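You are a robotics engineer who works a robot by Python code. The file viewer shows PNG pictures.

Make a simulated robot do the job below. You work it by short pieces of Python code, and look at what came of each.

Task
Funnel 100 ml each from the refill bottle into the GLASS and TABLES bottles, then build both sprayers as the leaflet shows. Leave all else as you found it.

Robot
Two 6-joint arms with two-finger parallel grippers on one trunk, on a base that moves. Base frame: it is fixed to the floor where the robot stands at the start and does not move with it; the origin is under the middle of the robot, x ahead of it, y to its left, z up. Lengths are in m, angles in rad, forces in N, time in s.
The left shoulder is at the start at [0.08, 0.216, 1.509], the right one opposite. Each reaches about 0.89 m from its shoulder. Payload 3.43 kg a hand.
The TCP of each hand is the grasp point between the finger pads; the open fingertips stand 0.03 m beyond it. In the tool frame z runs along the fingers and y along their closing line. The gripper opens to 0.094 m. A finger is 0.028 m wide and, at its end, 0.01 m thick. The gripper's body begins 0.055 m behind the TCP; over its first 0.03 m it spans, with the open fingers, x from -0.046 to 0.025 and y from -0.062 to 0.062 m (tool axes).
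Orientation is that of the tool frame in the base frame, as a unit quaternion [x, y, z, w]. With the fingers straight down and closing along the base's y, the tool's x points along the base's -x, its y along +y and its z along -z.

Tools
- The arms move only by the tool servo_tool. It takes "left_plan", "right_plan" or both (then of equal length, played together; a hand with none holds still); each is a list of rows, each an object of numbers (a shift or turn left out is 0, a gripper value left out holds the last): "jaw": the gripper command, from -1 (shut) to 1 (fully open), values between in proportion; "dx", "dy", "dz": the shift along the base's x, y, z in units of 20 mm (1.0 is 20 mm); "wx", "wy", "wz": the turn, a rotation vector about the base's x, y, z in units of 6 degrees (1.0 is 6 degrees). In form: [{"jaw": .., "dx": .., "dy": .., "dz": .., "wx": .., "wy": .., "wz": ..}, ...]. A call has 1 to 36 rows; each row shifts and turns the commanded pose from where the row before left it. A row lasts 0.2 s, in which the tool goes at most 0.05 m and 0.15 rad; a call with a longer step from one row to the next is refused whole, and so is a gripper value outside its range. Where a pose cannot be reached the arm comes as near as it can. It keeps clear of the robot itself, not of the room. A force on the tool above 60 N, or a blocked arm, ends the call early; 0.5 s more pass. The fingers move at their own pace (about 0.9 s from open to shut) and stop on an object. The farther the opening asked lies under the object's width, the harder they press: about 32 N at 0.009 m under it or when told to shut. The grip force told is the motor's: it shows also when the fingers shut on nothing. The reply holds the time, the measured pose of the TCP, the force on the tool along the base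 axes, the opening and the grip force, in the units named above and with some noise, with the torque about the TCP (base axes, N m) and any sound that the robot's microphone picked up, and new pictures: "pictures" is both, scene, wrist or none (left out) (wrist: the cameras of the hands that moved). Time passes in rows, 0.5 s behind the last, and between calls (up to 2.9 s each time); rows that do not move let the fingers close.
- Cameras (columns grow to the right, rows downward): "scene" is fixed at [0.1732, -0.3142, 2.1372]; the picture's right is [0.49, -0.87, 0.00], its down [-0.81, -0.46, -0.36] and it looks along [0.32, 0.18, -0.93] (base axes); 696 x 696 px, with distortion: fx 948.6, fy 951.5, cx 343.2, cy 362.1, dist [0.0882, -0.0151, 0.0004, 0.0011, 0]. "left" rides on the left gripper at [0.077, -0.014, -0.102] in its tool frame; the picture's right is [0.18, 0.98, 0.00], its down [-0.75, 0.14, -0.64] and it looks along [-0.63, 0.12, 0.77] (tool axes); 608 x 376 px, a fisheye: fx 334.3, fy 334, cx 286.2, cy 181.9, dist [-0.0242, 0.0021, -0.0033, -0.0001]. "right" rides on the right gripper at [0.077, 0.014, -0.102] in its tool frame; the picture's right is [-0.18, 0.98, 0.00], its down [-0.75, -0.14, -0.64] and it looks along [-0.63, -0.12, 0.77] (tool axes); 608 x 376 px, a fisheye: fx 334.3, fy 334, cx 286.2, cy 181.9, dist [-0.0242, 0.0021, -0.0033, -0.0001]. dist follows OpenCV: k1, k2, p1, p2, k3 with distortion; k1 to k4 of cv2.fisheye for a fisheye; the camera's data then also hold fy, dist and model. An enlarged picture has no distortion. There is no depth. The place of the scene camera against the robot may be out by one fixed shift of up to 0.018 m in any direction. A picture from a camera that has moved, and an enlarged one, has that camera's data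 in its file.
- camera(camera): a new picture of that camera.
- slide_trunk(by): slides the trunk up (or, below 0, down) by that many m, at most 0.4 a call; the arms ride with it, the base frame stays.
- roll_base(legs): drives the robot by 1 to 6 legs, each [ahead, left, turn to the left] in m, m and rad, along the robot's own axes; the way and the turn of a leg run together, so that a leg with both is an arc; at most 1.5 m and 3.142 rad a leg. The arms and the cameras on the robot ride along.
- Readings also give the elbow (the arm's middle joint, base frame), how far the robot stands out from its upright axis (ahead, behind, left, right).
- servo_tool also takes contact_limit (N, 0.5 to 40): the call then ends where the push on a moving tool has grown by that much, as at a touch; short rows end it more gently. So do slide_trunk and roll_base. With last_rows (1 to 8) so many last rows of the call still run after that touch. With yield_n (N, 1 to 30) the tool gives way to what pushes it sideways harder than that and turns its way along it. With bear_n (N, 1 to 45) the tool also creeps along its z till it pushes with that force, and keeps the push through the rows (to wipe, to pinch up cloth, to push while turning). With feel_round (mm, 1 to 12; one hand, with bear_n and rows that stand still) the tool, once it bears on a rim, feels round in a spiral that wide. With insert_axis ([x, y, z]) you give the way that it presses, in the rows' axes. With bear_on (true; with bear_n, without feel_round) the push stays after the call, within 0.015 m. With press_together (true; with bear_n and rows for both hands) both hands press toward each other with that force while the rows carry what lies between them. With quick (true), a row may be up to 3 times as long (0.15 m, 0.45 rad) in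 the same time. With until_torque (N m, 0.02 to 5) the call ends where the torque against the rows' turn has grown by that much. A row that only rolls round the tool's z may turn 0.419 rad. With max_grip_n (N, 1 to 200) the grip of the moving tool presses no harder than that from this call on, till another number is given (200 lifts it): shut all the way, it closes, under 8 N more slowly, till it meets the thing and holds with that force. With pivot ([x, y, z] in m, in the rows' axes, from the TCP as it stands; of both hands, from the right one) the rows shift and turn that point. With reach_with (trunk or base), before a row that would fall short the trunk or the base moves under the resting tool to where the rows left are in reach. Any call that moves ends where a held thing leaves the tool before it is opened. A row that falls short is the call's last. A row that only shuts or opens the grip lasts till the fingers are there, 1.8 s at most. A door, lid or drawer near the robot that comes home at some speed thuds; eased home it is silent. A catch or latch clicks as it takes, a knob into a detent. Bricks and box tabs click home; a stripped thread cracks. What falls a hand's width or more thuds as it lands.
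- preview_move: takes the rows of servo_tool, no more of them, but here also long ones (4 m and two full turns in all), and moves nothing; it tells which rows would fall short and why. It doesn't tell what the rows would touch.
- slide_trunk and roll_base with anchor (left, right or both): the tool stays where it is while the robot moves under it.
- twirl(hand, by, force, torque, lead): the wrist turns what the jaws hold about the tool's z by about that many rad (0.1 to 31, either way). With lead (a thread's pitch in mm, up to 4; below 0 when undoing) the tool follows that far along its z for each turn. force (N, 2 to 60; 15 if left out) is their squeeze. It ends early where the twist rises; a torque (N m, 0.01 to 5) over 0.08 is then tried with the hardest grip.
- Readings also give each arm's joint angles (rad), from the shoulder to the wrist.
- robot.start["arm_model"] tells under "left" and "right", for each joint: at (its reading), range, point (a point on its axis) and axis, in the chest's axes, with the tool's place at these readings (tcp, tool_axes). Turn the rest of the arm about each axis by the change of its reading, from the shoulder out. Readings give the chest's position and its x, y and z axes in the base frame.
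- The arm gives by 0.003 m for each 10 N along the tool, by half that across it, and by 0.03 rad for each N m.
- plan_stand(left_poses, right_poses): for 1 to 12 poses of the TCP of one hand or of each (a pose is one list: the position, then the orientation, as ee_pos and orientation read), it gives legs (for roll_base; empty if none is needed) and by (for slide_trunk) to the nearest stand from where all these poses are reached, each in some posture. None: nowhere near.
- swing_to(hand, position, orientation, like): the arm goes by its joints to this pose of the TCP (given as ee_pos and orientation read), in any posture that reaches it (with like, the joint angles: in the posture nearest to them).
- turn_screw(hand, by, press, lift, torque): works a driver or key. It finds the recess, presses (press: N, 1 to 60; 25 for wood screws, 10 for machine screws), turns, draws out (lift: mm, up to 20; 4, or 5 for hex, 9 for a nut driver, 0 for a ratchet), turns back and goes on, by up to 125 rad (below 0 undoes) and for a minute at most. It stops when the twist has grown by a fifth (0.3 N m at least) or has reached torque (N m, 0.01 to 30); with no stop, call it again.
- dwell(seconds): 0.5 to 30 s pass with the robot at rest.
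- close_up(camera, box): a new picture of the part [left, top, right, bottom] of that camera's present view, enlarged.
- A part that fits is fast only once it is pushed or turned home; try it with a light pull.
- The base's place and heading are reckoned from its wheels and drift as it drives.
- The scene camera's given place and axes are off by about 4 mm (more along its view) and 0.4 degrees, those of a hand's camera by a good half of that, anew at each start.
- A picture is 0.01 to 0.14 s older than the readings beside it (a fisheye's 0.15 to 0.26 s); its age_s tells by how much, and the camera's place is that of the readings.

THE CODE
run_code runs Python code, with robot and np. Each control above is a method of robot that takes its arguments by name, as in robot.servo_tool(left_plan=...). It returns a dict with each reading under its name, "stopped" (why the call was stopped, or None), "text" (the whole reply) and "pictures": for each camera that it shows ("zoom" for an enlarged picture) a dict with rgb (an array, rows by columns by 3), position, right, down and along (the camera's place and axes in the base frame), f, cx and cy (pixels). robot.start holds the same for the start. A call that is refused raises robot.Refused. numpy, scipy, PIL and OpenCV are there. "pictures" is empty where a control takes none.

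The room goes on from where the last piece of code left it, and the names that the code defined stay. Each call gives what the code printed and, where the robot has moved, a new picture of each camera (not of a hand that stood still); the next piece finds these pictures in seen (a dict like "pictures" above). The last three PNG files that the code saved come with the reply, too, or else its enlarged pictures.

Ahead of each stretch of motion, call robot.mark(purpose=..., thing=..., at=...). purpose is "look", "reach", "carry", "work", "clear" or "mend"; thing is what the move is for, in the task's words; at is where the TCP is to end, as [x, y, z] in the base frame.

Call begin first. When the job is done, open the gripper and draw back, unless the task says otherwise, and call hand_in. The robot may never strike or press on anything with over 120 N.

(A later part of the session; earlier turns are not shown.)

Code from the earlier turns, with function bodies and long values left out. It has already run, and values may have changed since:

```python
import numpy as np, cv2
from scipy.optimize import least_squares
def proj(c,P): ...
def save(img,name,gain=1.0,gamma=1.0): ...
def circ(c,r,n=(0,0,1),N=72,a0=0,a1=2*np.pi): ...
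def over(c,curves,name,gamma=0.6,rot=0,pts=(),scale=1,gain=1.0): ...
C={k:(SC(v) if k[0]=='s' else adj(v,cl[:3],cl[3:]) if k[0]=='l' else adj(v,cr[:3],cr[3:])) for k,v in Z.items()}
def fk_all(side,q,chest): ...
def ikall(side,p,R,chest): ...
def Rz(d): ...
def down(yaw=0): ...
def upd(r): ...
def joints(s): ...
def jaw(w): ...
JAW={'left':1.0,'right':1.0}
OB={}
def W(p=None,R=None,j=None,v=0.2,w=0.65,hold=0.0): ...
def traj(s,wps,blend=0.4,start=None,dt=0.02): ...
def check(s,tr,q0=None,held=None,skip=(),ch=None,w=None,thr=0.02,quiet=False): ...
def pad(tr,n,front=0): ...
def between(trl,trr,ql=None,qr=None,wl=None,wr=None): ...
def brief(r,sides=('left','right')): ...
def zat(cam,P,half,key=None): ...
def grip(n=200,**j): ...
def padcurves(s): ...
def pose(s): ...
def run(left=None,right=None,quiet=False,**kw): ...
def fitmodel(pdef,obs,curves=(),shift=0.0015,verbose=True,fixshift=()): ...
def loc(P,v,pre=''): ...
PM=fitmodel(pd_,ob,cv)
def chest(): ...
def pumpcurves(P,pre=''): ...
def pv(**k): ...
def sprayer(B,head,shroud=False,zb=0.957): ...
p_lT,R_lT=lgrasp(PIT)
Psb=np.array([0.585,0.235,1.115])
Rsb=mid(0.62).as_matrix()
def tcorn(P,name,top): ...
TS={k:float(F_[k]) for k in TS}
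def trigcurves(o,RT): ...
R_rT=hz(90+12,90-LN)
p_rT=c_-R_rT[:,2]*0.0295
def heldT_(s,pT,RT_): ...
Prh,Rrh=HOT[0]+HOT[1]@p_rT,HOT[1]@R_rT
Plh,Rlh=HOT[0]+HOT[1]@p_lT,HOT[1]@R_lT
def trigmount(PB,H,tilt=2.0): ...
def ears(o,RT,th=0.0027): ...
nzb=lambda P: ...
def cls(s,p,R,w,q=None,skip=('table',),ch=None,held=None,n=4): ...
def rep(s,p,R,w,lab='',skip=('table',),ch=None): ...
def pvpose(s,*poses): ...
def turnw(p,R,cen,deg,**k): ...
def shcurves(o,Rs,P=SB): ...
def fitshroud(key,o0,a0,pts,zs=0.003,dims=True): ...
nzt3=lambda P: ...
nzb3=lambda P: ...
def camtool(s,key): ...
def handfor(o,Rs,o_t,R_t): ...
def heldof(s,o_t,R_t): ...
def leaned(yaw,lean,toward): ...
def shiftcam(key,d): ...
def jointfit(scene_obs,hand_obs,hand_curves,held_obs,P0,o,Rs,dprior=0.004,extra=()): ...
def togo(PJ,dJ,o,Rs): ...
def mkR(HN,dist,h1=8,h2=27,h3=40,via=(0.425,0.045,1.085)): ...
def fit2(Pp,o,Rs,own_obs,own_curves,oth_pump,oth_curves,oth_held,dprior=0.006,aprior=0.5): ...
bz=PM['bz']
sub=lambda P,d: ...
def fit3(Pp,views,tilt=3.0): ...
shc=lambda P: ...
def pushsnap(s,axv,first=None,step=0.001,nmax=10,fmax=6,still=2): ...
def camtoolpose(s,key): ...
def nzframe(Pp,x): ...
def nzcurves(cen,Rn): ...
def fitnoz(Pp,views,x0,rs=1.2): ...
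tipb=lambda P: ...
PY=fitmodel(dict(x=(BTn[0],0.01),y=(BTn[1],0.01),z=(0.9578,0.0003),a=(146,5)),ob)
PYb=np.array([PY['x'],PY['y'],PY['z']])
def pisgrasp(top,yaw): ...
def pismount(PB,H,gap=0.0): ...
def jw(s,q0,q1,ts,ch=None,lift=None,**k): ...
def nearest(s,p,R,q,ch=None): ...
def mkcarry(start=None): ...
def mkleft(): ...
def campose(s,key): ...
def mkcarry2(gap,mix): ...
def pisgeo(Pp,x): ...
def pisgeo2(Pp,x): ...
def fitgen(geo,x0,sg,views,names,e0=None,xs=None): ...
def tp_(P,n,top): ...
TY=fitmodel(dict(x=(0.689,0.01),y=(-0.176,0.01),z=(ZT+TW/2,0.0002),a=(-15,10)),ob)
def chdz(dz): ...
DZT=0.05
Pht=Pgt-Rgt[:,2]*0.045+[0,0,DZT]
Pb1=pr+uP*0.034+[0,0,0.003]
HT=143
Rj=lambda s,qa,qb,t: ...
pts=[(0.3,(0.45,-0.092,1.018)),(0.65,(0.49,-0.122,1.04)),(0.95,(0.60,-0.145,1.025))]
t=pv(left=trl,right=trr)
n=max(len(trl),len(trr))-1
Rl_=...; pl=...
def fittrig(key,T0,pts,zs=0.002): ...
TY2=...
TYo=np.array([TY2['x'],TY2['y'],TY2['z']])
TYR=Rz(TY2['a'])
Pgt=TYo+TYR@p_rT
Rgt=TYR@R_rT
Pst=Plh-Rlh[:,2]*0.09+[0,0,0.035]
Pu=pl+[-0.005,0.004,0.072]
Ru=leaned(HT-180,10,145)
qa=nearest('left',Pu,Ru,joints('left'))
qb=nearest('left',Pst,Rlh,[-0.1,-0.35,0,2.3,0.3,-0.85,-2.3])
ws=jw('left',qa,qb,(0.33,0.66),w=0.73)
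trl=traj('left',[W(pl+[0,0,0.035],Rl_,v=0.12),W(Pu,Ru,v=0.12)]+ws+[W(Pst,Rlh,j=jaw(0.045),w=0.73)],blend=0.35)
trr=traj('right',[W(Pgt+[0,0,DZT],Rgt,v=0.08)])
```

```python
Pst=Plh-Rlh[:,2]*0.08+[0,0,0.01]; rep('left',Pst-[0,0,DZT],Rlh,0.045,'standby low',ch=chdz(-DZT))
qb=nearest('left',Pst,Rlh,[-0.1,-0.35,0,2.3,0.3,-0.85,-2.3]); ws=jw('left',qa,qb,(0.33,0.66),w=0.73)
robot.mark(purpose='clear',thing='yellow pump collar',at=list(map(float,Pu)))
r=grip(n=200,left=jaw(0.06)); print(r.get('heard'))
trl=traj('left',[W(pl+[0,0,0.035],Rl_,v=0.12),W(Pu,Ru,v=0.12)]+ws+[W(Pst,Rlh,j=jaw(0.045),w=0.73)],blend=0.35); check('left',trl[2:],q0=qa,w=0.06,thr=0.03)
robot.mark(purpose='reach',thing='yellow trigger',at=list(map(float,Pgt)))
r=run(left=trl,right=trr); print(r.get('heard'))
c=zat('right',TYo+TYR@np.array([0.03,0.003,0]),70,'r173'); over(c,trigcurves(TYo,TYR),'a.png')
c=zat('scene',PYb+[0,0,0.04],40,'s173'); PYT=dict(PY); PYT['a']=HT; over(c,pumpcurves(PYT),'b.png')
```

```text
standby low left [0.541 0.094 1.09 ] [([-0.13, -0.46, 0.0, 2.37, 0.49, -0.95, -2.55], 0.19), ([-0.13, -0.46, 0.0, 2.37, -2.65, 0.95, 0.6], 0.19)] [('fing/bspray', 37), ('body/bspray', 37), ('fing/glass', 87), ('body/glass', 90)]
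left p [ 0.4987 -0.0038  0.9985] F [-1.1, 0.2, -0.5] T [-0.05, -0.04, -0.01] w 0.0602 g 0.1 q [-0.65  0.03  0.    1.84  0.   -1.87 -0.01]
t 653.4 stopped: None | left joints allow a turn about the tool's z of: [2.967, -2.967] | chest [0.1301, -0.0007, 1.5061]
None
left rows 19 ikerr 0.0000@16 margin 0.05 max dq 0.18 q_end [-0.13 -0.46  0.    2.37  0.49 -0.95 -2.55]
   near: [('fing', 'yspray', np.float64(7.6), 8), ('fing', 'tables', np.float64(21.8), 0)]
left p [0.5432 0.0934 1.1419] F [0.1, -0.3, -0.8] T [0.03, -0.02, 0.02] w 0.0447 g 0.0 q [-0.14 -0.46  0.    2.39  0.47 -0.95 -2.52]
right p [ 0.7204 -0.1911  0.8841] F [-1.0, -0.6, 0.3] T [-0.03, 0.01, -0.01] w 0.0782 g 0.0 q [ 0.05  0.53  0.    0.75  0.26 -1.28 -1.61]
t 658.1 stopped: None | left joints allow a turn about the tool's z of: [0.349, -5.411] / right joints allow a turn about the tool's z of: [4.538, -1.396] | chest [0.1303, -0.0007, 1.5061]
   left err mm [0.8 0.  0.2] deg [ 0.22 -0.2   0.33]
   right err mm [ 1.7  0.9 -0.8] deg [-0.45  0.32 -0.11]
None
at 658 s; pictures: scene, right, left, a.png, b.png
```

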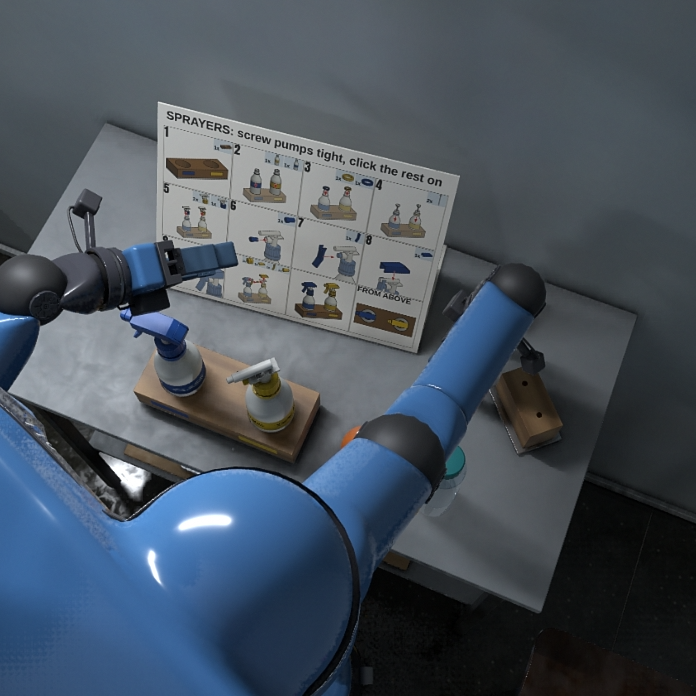

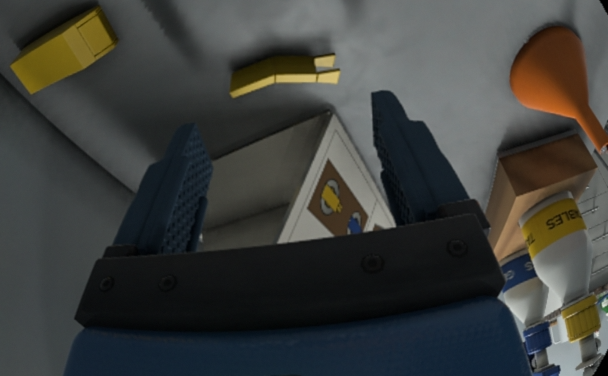

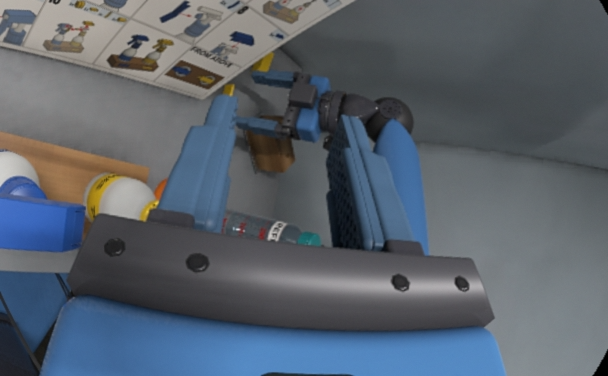

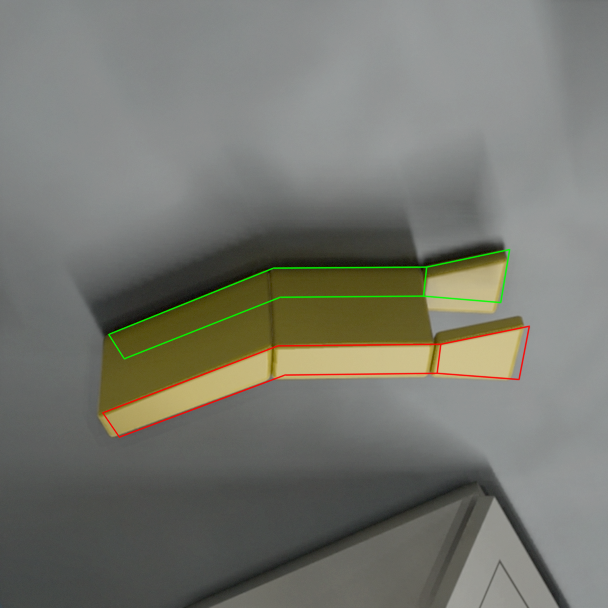

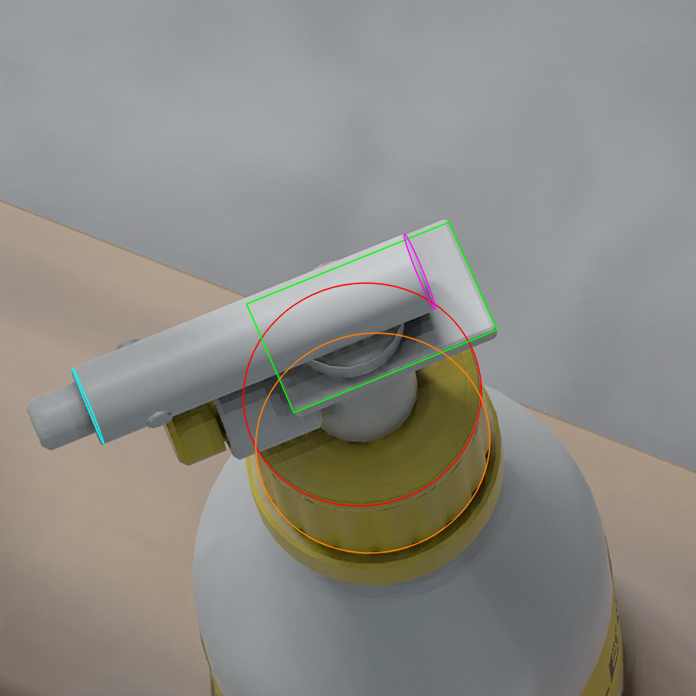

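```python
dz=float(Pgt[2]-pose('right')[0][2]); print(dz,np.round(Pgt-pose('right')[0],4))
robot.mark(purpose='reach',thing='yellow trigger',at=list(map(float,Pgt)))
r=upd(robot.slide_trunk(by=round(dz,4))); brief(r)
c=zat('right',TYo+TYR@np.array([0.03,0.003,0]),110,'r174'); over(c,trigcurves(TYo,TYR)+padcurves('right'),'a.png')
print(np.round(Pgt-pose('right')[0],4))
```

```text
-0.04923134455310685 [-0.0017 -0.0009 -0.0492]
left p [0.5441 0.0932 1.093 ] F [-0.6, 1.1, 0.4] T [0.0, 0.02, 0.0] w 0.0447 g 0.1 q [-0.14 -0.46  0.    2.38  0.47 -0.95 -2.52]
right p [ 0.7208 -0.1914  0.8366] F [0.2, -0.2, 0.8] T [-0.01, -0.01, 0.02] w 0.0782 g 0.0 q [ 0.05  0.53  0.    0.74  0.26 -1.28 -1.61]
t 659.3 stopped: None |  | chest [0.1295, -0.0, 1.4571]
[-0.0019 -0.0019 -0.001 ]
at 659 s; pictures: scene, right, left, a.png
```

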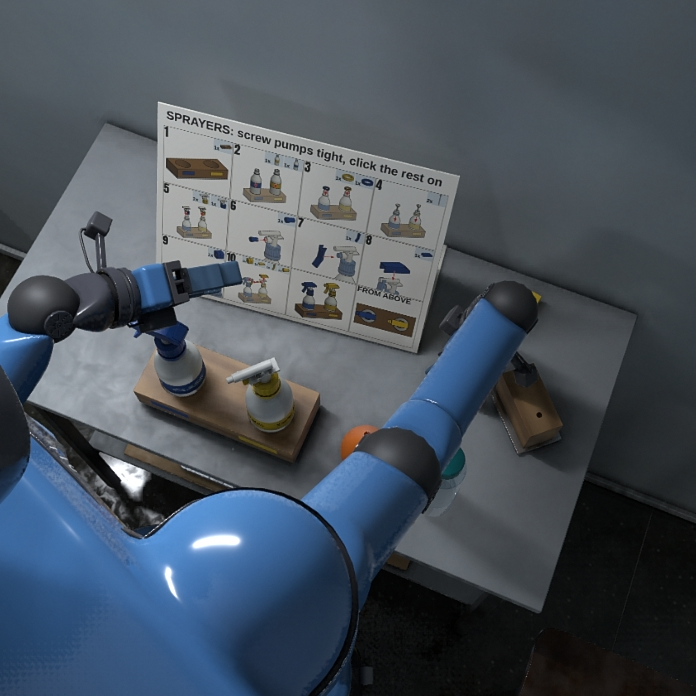

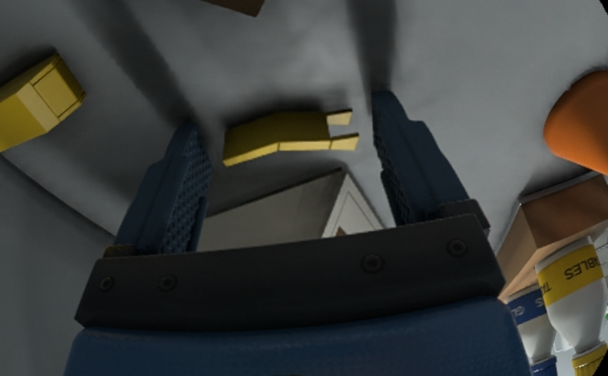

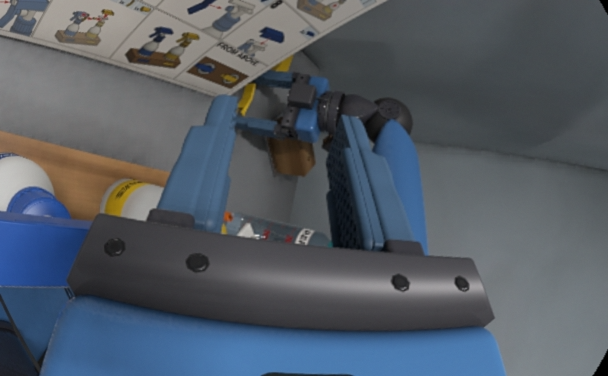

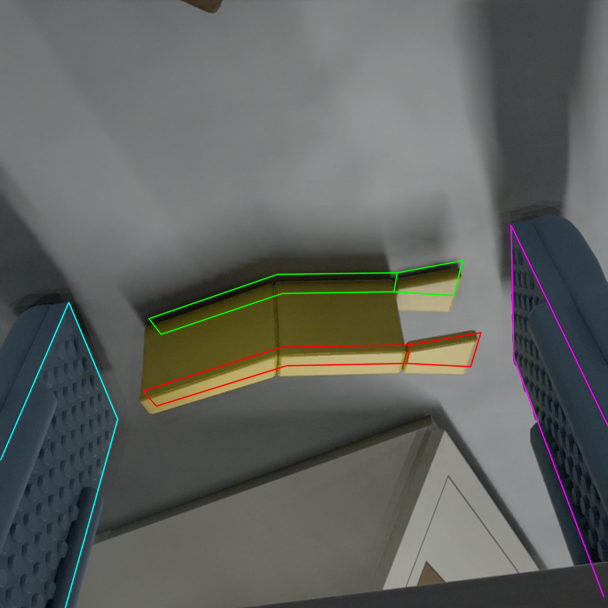

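```python
r=grip(n=12,right=-1)
robot.mark(purpose='carry',thing='yellow trigger to the hand-over',at=list(map(float,Prh)))
r=upd(robot.slide_trunk(by=0.049)); brief(r)
Tq=heldT_('right',p_rT,R_rT)
c=zat('right',Tq[0]+Tq[1]@np.array([0.03,0.003,0]),90,'r175'); over(c,trigcurves(*Tq),'a.png'); save(c['rgb'],'b.png',gamma=0.7)
```

```text
right p [ 0.7219 -0.1905  0.8351] F [-0.3, 0.0, 0.4] T [0.01, -0.02, -0.04] w 0.061 g 9.3 q [ 0.05  0.53  0.    0.74  0.27 -1.28 -1.62]
t 661.7 stopped: None | right joints allow a turn about the tool's z of: [4.538, -1.396] | chest [0.1297, -0.0, 1.457]
left p [0.5439 0.0936 1.1424] F [-0.5, -0.1, -0.4] T [-0.02, 0.0, 0.01] w 0.0447 g 0.0 q [-0.14 -0.46  0.    2.39  0.46 -0.96 -2.52]
right p [ 0.7215 -0.1908  0.8848] F [-0.2, -0.3, -0.3] T [0.01, -0.02, -0.03] w 0.061 g 9.4 q [ 0.05  0.52  0.    0.76  0.26 -1.29 -1.61]
t 662.9 stopped: None |  | chest [0.131, -0.001, 1.5034]
at 663 s; pictures: scene, right, left, a.png, b.png
```

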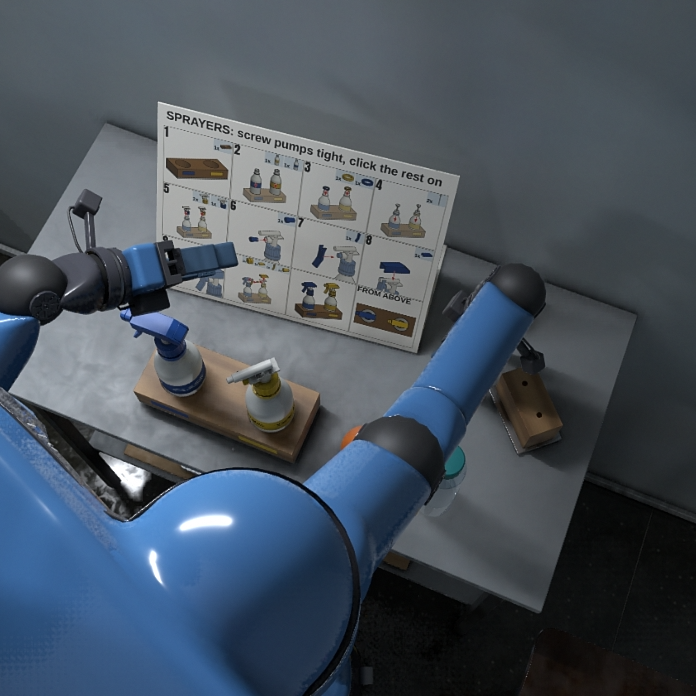

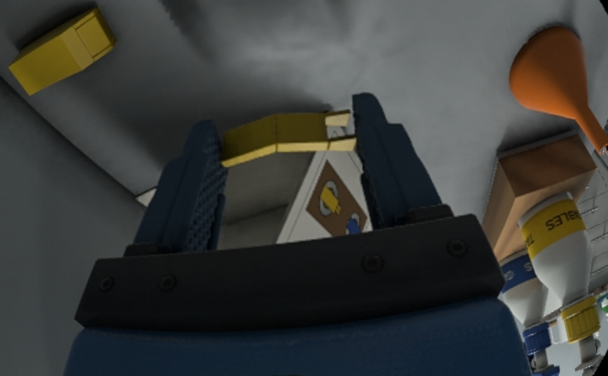

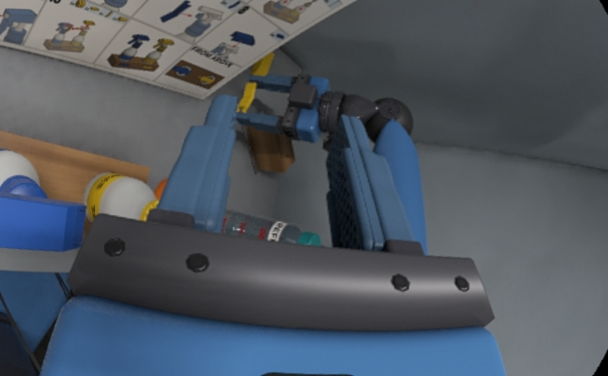

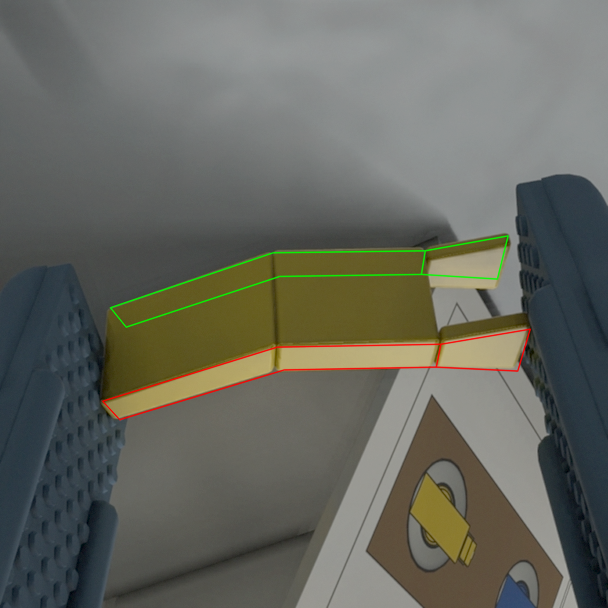

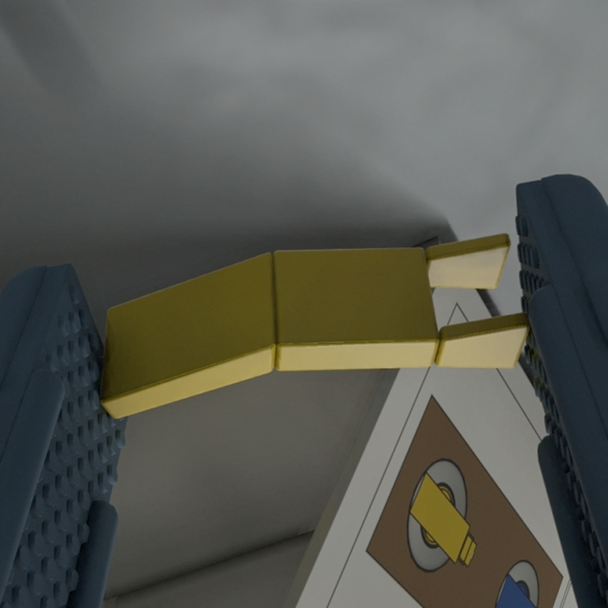

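```python
pr,Rr=pose('right'); qa=joints('right'); qb=nearest('right',Prh,Rrh,qa); print(np.round(qb,2))
heldTr_=np.array([R_rT.T@(np.array(tcorn(TS,n,t))-p_rT) for n in('er','ef','br','bf','tr','tf') for t in(0,1)])
trr=traj('right',[W(np.array([0.70,-0.185,0.97]),Rj('right',qa,qb,0.15),w=0.7),W(np.array([0.66,-0.08,1.06]),Rj('right',qa,qb,0.65),w=0.7),W(Prh,Rrh,v=0.15,hold=0.4)],blend=0.45)
check('right',trr,held=heldTr_,w=0.061,thr=0.04); pl,Rl_=pose('left'); between([(pl,Rl_,JAW['left'])]*len(trr),trr,wl=0.045,wr=0.061); t=pv(right=trr); print(t,len(trr))
if t=='ok':
    r=run(right=trr); Tq=heldT_('right',p_rT,R_rT)
    c=zat('left',Tq[0]+Tq[1]@np.array([0.03,0.003,0]),80,'l176'); over(c,trigcurves(*Tq)+padcurves('left'),'a.png')
    c=zat('right',Tq[0]+Tq[1]@np.array([0.03,0.003,0]),90,'r176'); over(c,trigcurves(*Tq)+padcurves('left'),'b.png')
```

```text
[-0.19  0.36  0.    1.47  0.94 -1.84 -1.75]
right rows 14 ikerr 0.0000@4 margin 0.16 max dq 0.17 q_end [-0.19  0.36  0.    1.47  0.94 -1.84 -1.75]
   near: [('fing', 'leaflet', np.float64(31.5), 2), ('held', 'leaflet', np.float64(37.9), 2)]
   between arms (np.float64(0.0617), 14, 'fing', 'fing')
ok 15
right p [0.6299 0.0251 1.0954] F [-0.8, -0.6, -0.2] T [-0.02, 0.0, 0.0] w 0.061 g 10.3 q [-0.18  0.36  0.    1.46  0.94 -1.84 -1.76]
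t 665.9 stopped: None | right joints allow a turn about the tool's z of: [4.712, -1.222] | chest [0.1306, -0.0011, 1.5034]
   right err mm [-2.   1.2 -0.7] deg [ 0.26 -0.24  0.01]
at 666 s; pictures: scene, right, a.png, b.png
```

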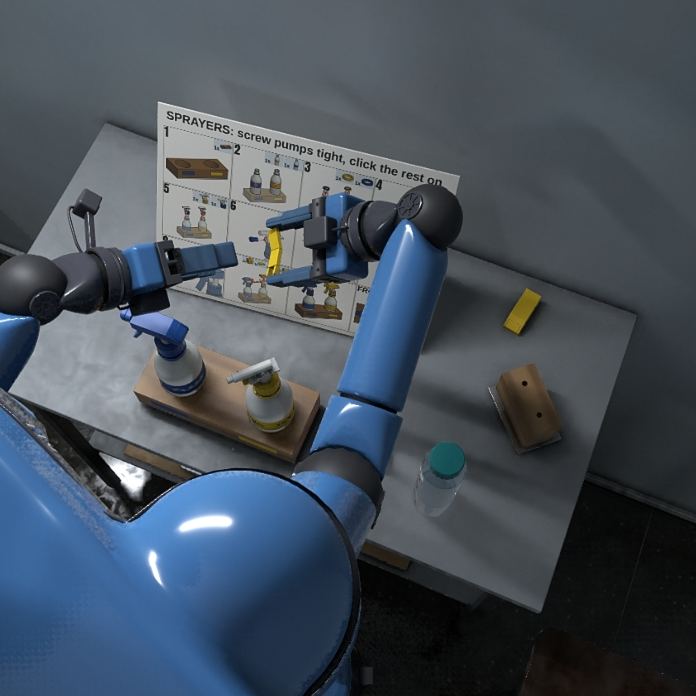

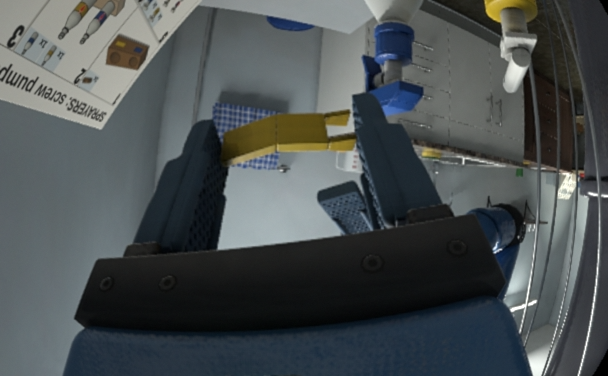

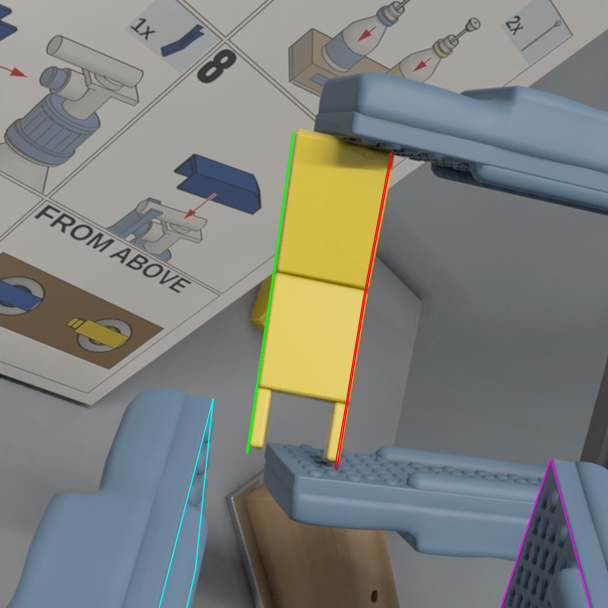

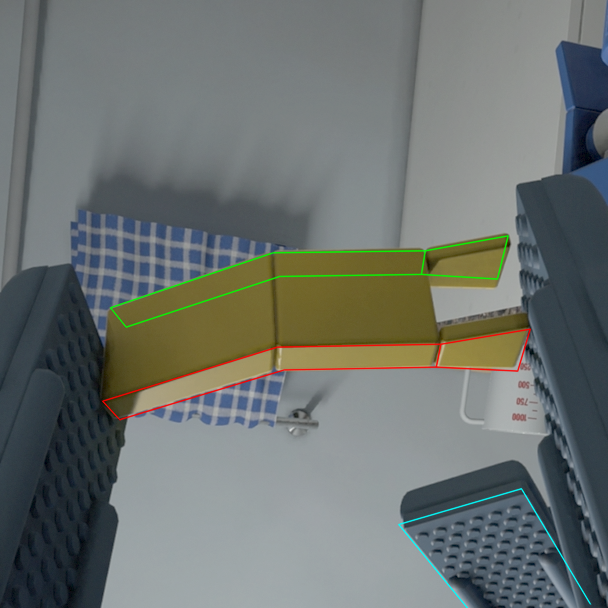

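```python
Plg=Tq[0]+Tq[1]@p_lT; Rlg=Tq[1]@R_lT
trl=traj('left',[W(Plg-Rlg[:,2]*0.035,Rlg,j=jaw(0.034),v=0.12),W(Plg,Rlg,v=0.06,hold=0.4)],blend=0.3); pr,Rr=pose('right')
between(trl,[(pr,Rr,-1.0)]*len(trl),wr=0.061); t=pv(left=trl); print(t)
if t=='ok':
    robot.mark(purpose='reach',thing='yellow trigger (hand-over to the left hand)',at=list(map(float,Plg)))
    r=run(left=trl); Tq=heldT_('right',p_rT,R_rT)
    c=zat('left',Tq[0]+Tq[1]@np.array([0.03,0.003,0]),90,'l177'); over(c,trigcurves(*heldT_('left',p_lT,R_lT))+padcurves('left'),'a.png')
    c=zat('right',Tq[0]+Tq[1]@np.array([0.03,0.003,0]),90,'r177'); over(c,trigcurves(*heldT_('left',p_lT,R_lT))+padcurves('left'),'b.png')
```

```text
between arms (np.float64(0.0101), 7, 'fing', 'fing')
ok
left p [0.6009 0.0565 1.091 ] F [0.4, 0.8, -0.9] T [0.02, 0.0, 0.02] w 0.0339 g 0.1 q [-0.25 -0.29  0.    2.12  0.4  -0.81 -2.47]
t 667.7 stopped: None | left joints allow a turn about the tool's z of: [0.524, -5.411] | chest [0.1298, 0.001, 1.5032]
   left err mm [ 0.8  0.3 -0.9] deg [ 0.13 -0.33 -0.06]
at 668 s; pictures: scene, left, a.png, b.png
```

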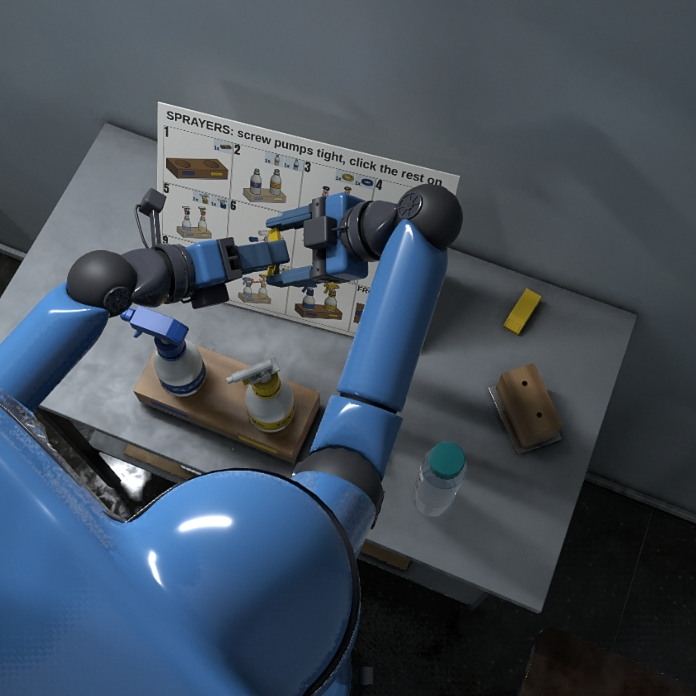

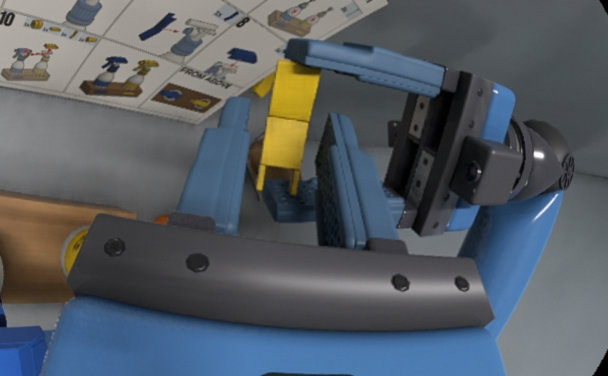

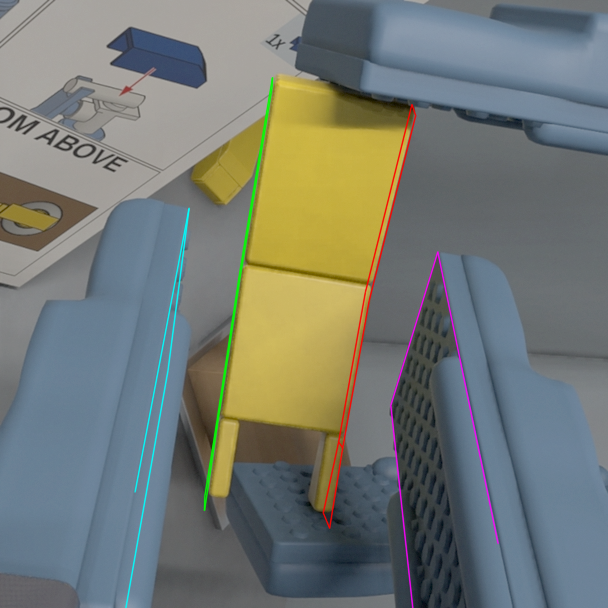

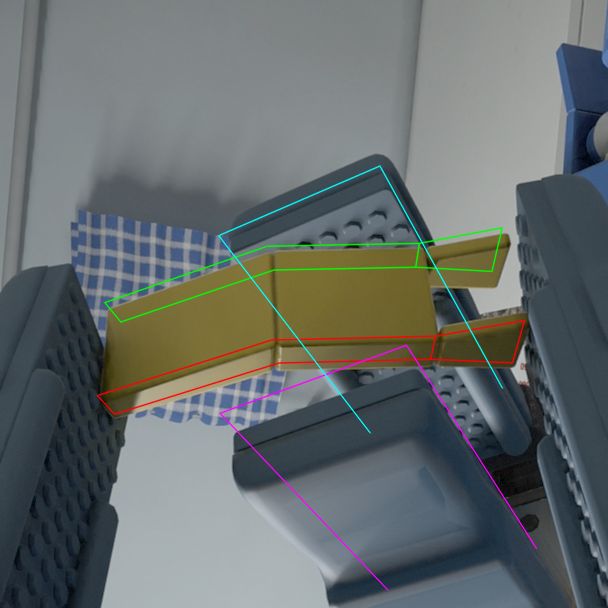

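```python
r=grip(n=10,left=-1)
robot.mark(purpose='clear',thing='yellow trigger (right hand lets go)',at=list(map(float,pose('right')[0])))
r=grip(n=200,right=jaw(0.08))
Tq=heldT_('left',p_lT,R_lT)
c=zat('left',Tq[0]+Tq[1]@np.array([0.03,0.003,0]),80,'l178'); over(c,trigcurves(*Tq),'a.png')
c=zat('right',Tq[0]+Tq[1]@np.array([0.03,0.003,0]),80,'r178'); over(c,trigcurves(*Tq)+padcurves('left'),'b.png')
c=zat('scene',Tq[0]+Tq[1]@np.array([0.03,0.003,0]),36,'s178'); over(c,trigcurves(*Tq)+padcurves('left'),'c.png')
```

```text
left p [0.601  0.0564 1.0907] F [1.3, -1.9, -0.7] T [0.02, -0.05, -0.01] w 0.0188 g 9.0 q [-0.25 -0.29  0.    2.12  0.4  -0.81 -2.47]
t 669.5 stopped: None | left joints allow a turn about the tool's z of: [0.524, -5.411] | chest [0.13, 0.001, 1.5032]
right p [0.6308 0.0252 1.0955] F [0.2, -0.5, -0.1] T [-0.01, 0.02, 0.02] w 0.0803 g 0.0 q [-0.18  0.36  0.    1.46  0.94 -1.84 -1.76]
t 670.3 stopped: None | right joints allow a turn about the tool's z of: [4.712, -1.222] | chest [0.13, 0.0009, 1.5032]
at 670 s; pictures: scene, right, left, a.png, b.png, c.png
```

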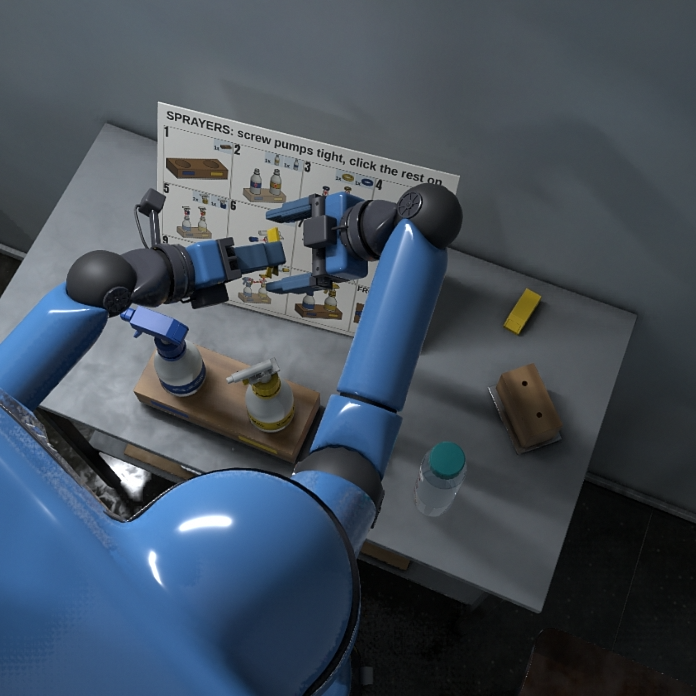

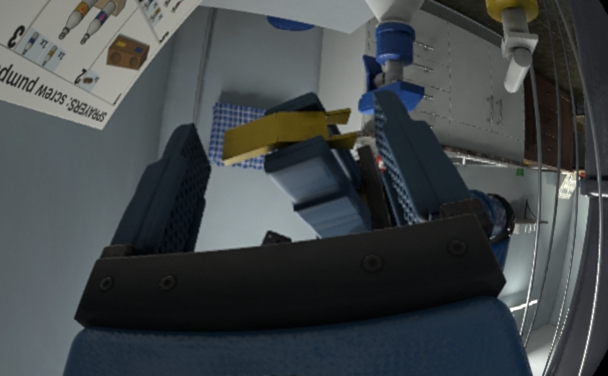

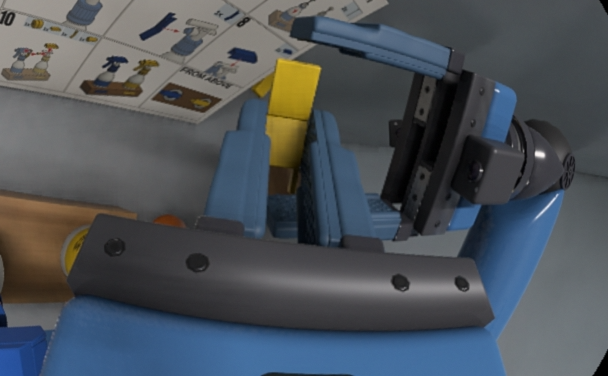

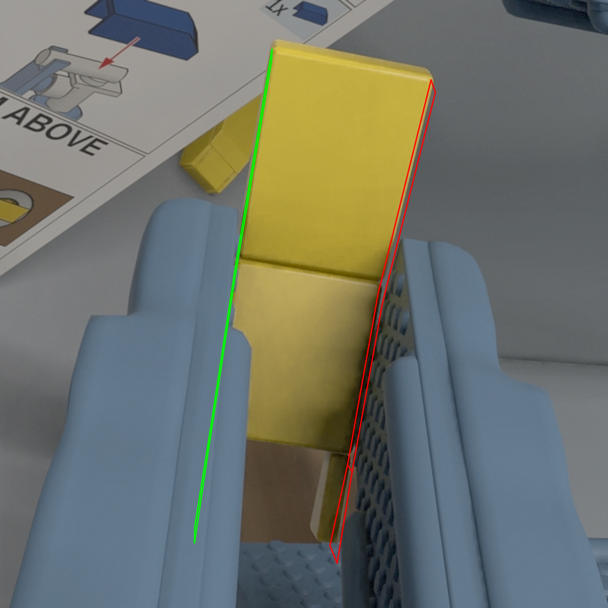

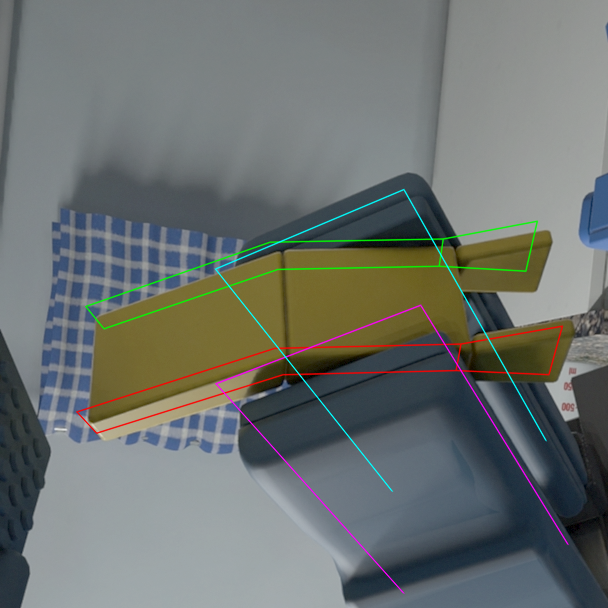

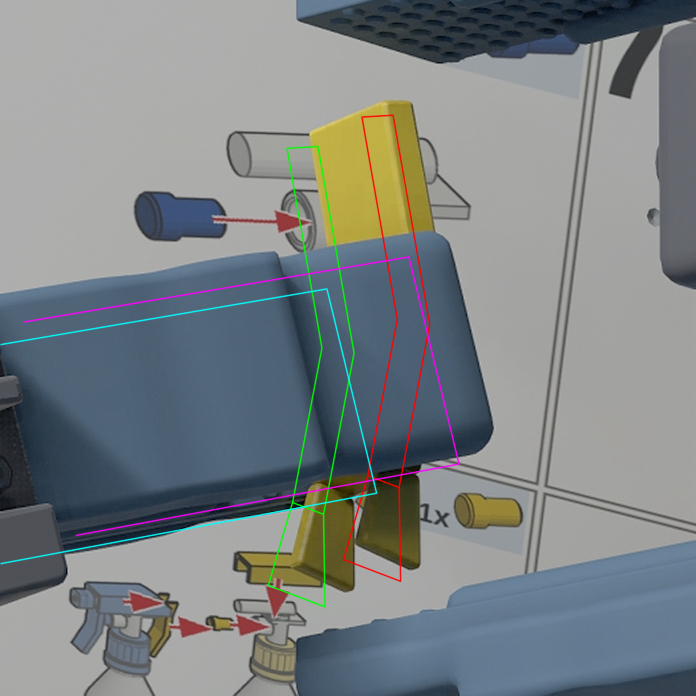

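```python
pl,Rl_=pose('left')
def tgeo(x):
    o,RT=Tq; RT2=RT@Rz(x[2]); o2=o+RT@np.array([x[0],x[1],0]); g={}
    for n in('er','ef','rr','rf','br','bf','tr','tf'):
        for t in(0,1): g[n+str(t)]=(o2+RT2@tcorn(TS,n,t))[None]
    return g
def res(x):
    g=tgeo(x); out=[]
    for k,uv in dict(tf0=(272,44),tf1=(432,78),bf0=(238,257),bf1=(380,281),rf1=(349,454)).items(): out+=list((proj(C['l178'],g[k][0])[0]-uv)/2)
    for k,uv in dict(tr0=(93,316),br0=(283,251),rr0=(456,247),er0=(552,231),tr1=(88,419),tf1=(104,440),er1=(574,322),ef1=(557,381)).items(): out+=list((proj(C['r178'],g[k][0]-x[3:6])[0]-uv)/2)
    return np.r_[out,x[:2]/0.0015,x[2]/1.5,x[3:6]/0.003]
s=least_squares(res,np.zeros(6),loss='soft_l1',x_scale=[.001,.001,1,.001,.001,.001]); print(np.round(s.x*[1000,1000,1,1000,1000,1000],2),np.round(res(s.x)*2).astype(int).tolist())
o,RT=Tq; RT2=RT@Rz(s.x[2]); o2=o+RT@np.array([s.x[0],s.x[1],0]); p_lY=RT2.T@(pl-o2); R_lY=RT2.T@Rl_
uT=Rz(HT)[:,0]; vT=Rz(HT)[:,1]; TmY=trigmount(PYb,HT); PmY=TmY[0]+TmY[1]@p_lY; RmY=TmY[1]@R_lY; Ppre=PmY+uT*0.032
rep('left',Ppre,RmY,0.019,'premount'); rep('left',PmY,RmY,0.019,'mount',skip=('yspray',))
Pcr=PYb+[0,0,0.035]-uT*0.004; Rcr=down(HT); rep('right',Pcr,Rcr,0.06,'hold',skip=('yspray','tables'))
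qa=joints('left'); qb=nearest('left',Ppre,RmY,[-0.6,-0.6,0,2.0,0,-0.3,0])
heldTl_=np.array([R_lY.T@(np.array(tcorn(TS,n,t))-p_lY) for n in('er','ef','br','bf','tr','tf') for t in(0,1)])
for t in np.linspace(0,1,7): p_,R_=fk_all('left',qa+(qb-qa)*t,chest())[:2]; print(round(t,2),np.round(p_,3),cls('left',p_,R_,0.019,qa+(qb-qa)*t,held=heldTl_,n=2))
```

```text
[ 2.13 -3.05 -0.18  4.35 -0.59 -2.57] [0, 1, 1, -2, -2, 3, 1, 4, 2, -3, 2, -3, -2, -2, -2, 0, -3, -2, -1, 0, 2, 1, 1, 13, 3, 2, 3, -4, 0, 3, 0, -2]
premount left [0.43  0.052 1.009] [([-0.62, -0.7, 0.0, 2.1, 0.05, -0.35, -0.06], 0.45)] [('fing/yspray', 10), ('fing/bspray', 46), ('body/bspray', 51), ('fing/tables', 52)]
mount left [0.456 0.032 1.009] [([-0.63, -0.61, 0.0, 2.06, 0.04, -0.41, -0.04], 0.5)] [('fing/tables', 24), ('body/bspray', 29), ('fing/bspray', 46), ('body/glass', 54)]
hold right [ 0.504 -0.004  0.993] [([-0.61, 0.03, 0.0, 1.83, 0.0, -1.86, -1.88], 0.15)] [('body/bspray', 62), ('fing/bspray', 71), ('fing/glass', 85), ('body/glass', 105)]
0.0 [0.597 0.06  1.092] [('body/bspray', 51), ('fing/bspray', 78)]
0.17 [0.571 0.052 1.072] [('body/bspray', 32), ('fing/bspray', 56)]
0.33 [0.544 0.048 1.055] [('body/bspray', 10), ('cam/bspray', 29)]
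0.5 [0.516 0.045 1.04 ] [('cam/bspray', 2), ('fing/yspray', 14)]
0.67 [0.488 0.045 1.027] [('fing/yspray', -3), ('held/yspray', 8)]
0.83 [0.459 0.047 1.017] [('fing/yspray', -5), ('held/yspray', 3)]
1.0 [0.43  0.052 1.009] [('fing/yspray', 10), ('held/yspray', 11)]
at 670 s; pictures: none, as the robot has not moved
```

```python
o2=o+RT@np.array([0.0008,0,0]); p_lY=RT.T@(pl-o2); R_lY=R_lT.copy()
PmY=TmY[0]+TmY[1]@p_lY; RmY=TmY[1]@R_lY; Ppre=PmY+uT*0.034
qb=nearest('left',Ppre,RmY,[-0.6,-0.6,0,2.0,0,-0.3,0])
pr,Rr=pose('right'); qra=joints('right'); qrb=nearest('right',Pcr-uT*0.06+[0,0,0.02],Rcr,qra)
trr=traj('right',[W(pr-Rr[:,2]*0.05,Rr,v=0.12),W(np.array([0.60,-0.065,1.07]),Rj('right',qra,qrb,0.6),j=jaw(0.06),w=0.72),W(Pcr-uT*0.055+[0,0,0.012],Rcr,w=0.72,hold=0.6),W(Pcr,Rcr,v=0.08,hold=0.4)],blend=0.35)
check('right',trr,thr=0.03)
for pts in ([(0.33,(0.53,0.075,1.115)),(0.68,(0.455,0.075,1.09)),(0.93,(0.415,0.064,1.04))],):
    ws=[W(np.array(P_),Rj('left',qa,qb,t),w=0.73) for t,P_ in pts]
    trl=traj('left',[W(pl,Rl_,hold=0.5)]+ws+[W(Ppre,RmY,v=0.1,hold=0.4)],blend=0.4); check('left',trl,held=heldTl_,w=0.019,thr=0.035)
    n=max(len(trl),len(trr))-1; between(pad(trl,n),pad(trr,n),wl=0.019); print(pv(left=trl,right=trr),len(trl),len(trr))
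```

```text
right rows 19 ikerr 0.0169@6 margin 0.00 max dq 0.16 q_end [-0.61  0.03  0.    1.83  0.   -1.86 -1.88]
   near: [('fing', 'yspray', np.float64(10.5), 16), ('fing', 'tables', np.float64(12.7), 18), ('body', 'yspray', np.float64(25.7), 17)]
left rows 22 ikerr 0.0000@2 margin 0.21 max dq 0.25 q_end [-0.62 -0.7   0.    2.09  0.06 -0.35 -0.06]
   near: [('fing', 'yspray', np.float64(10.0), 20), ('held', 'yspray', np.float64(10.2), 20), ('held', 'bspray', np.float64(28.0), 14)]
   between arms (np.float64(0.0193), 0, 'fing', 'fing')
right hand would fall short: row 5, 6 (row 5: joint 5 at its end (1 is at the shoulder); short by 0.008 m and 0.052 rad; another posture of the arm reaches the last pose; 23 20
at 670 s; pictures: scene
```

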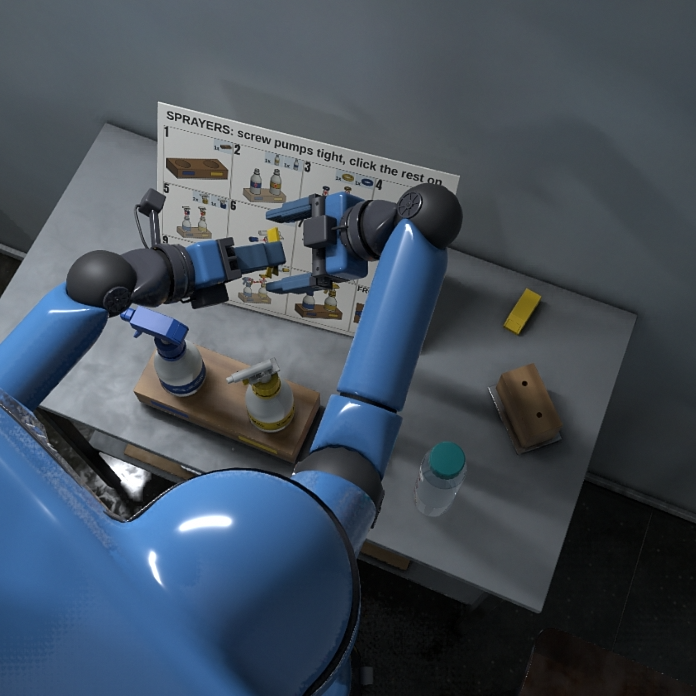

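```python
trr=traj('right',[W(pr-Rr[:,2]*0.045,Rr,v=0.12),W(np.array([0.61,-0.06,1.045]),Rj('right',qra,qrb,0.55),j=jaw(0.06),w=0.72),W(Pcr-uT*0.058+[0,0,0.01],Rcr,w=0.72),W(Pcr,Rcr,v=0.07,hold=0.4)],blend=0.3)
check('right',trr,thr=0.03); n=max(len(trl),len(trr))-1; between(pad(trl,n),pad(trr,n),wl=0.019); t=pv(left=trl,right=trr); print(t,len(trr))
if t=='ok':
    robot.mark(purpose='carry',thing='yellow trigger to the pump (left hand), yellow collar counter-hold (right hand)',at=list(map(float,Ppre)))
    r=run(left=trl,right=trr); print(r.get('heard'))
    c=zat('right',PYb+[0,0,0.035],70,'r179'); over(c,pumpcurves(PYT)+padcurves('right'),'a.png')
    c=zat('left',PYb+uT*0.042+[0,0,0.059],32,'l179'); over(c,[shc(PYT),circ(loc(PYT,[PM['b2'],0,bz]),0.004,uT)]+ears(*heldT_('left',p_lY,R_lY)),'b.png')
```

```text
right rows 17 ikerr 0.0000@9 margin 0.02 max dq 0.14 q_end [-0.61  0.03  0.    1.83  0.   -1.86 -1.88]
   near: [('fing', 'yspray', np.float64(10.6), 14), ('fing', 'tables', np.float64(12.7), 15), ('body', 'yspray', np.float64(25.7), 15)]
   between arms (np.float64(0.0184), 14, 'fing', 'body')
ok 18
left p [0.4329 0.0487 1.0086] F [-0.1, -0.7, -0.3] T [0.0, 0.04, 0.0] w 0.0188 g 8.3 q [-0.63 -0.7   0.    2.1   0.04 -0.34 -0.05]
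right p [ 0.5115 -0.0083  0.9921] F [0.8, -0.4, 0.6] T [-0.01, -0.01, -0.02] w 0.06 g 0.1 q [-0.61  0.04  0.    1.82 -0.   -1.86 -1.89]
t 674.8 stopped: None | left joints allow a turn about the tool's z of: [2.967, -3.142] / right joints allow a turn about the tool's z of: [4.887, -1.047] | chest [0.1297, 0.001, 1.5032]
   left err mm [ 0.5 -1.5  2.3] deg [-0.19 -0.32  0.05]
   right err mm [ 1.3 -2.1 -0.3] deg [-0.08 -0.2  -0.17]
None
at 675 s; pictures: scene, right, left, a.png, b.png
```

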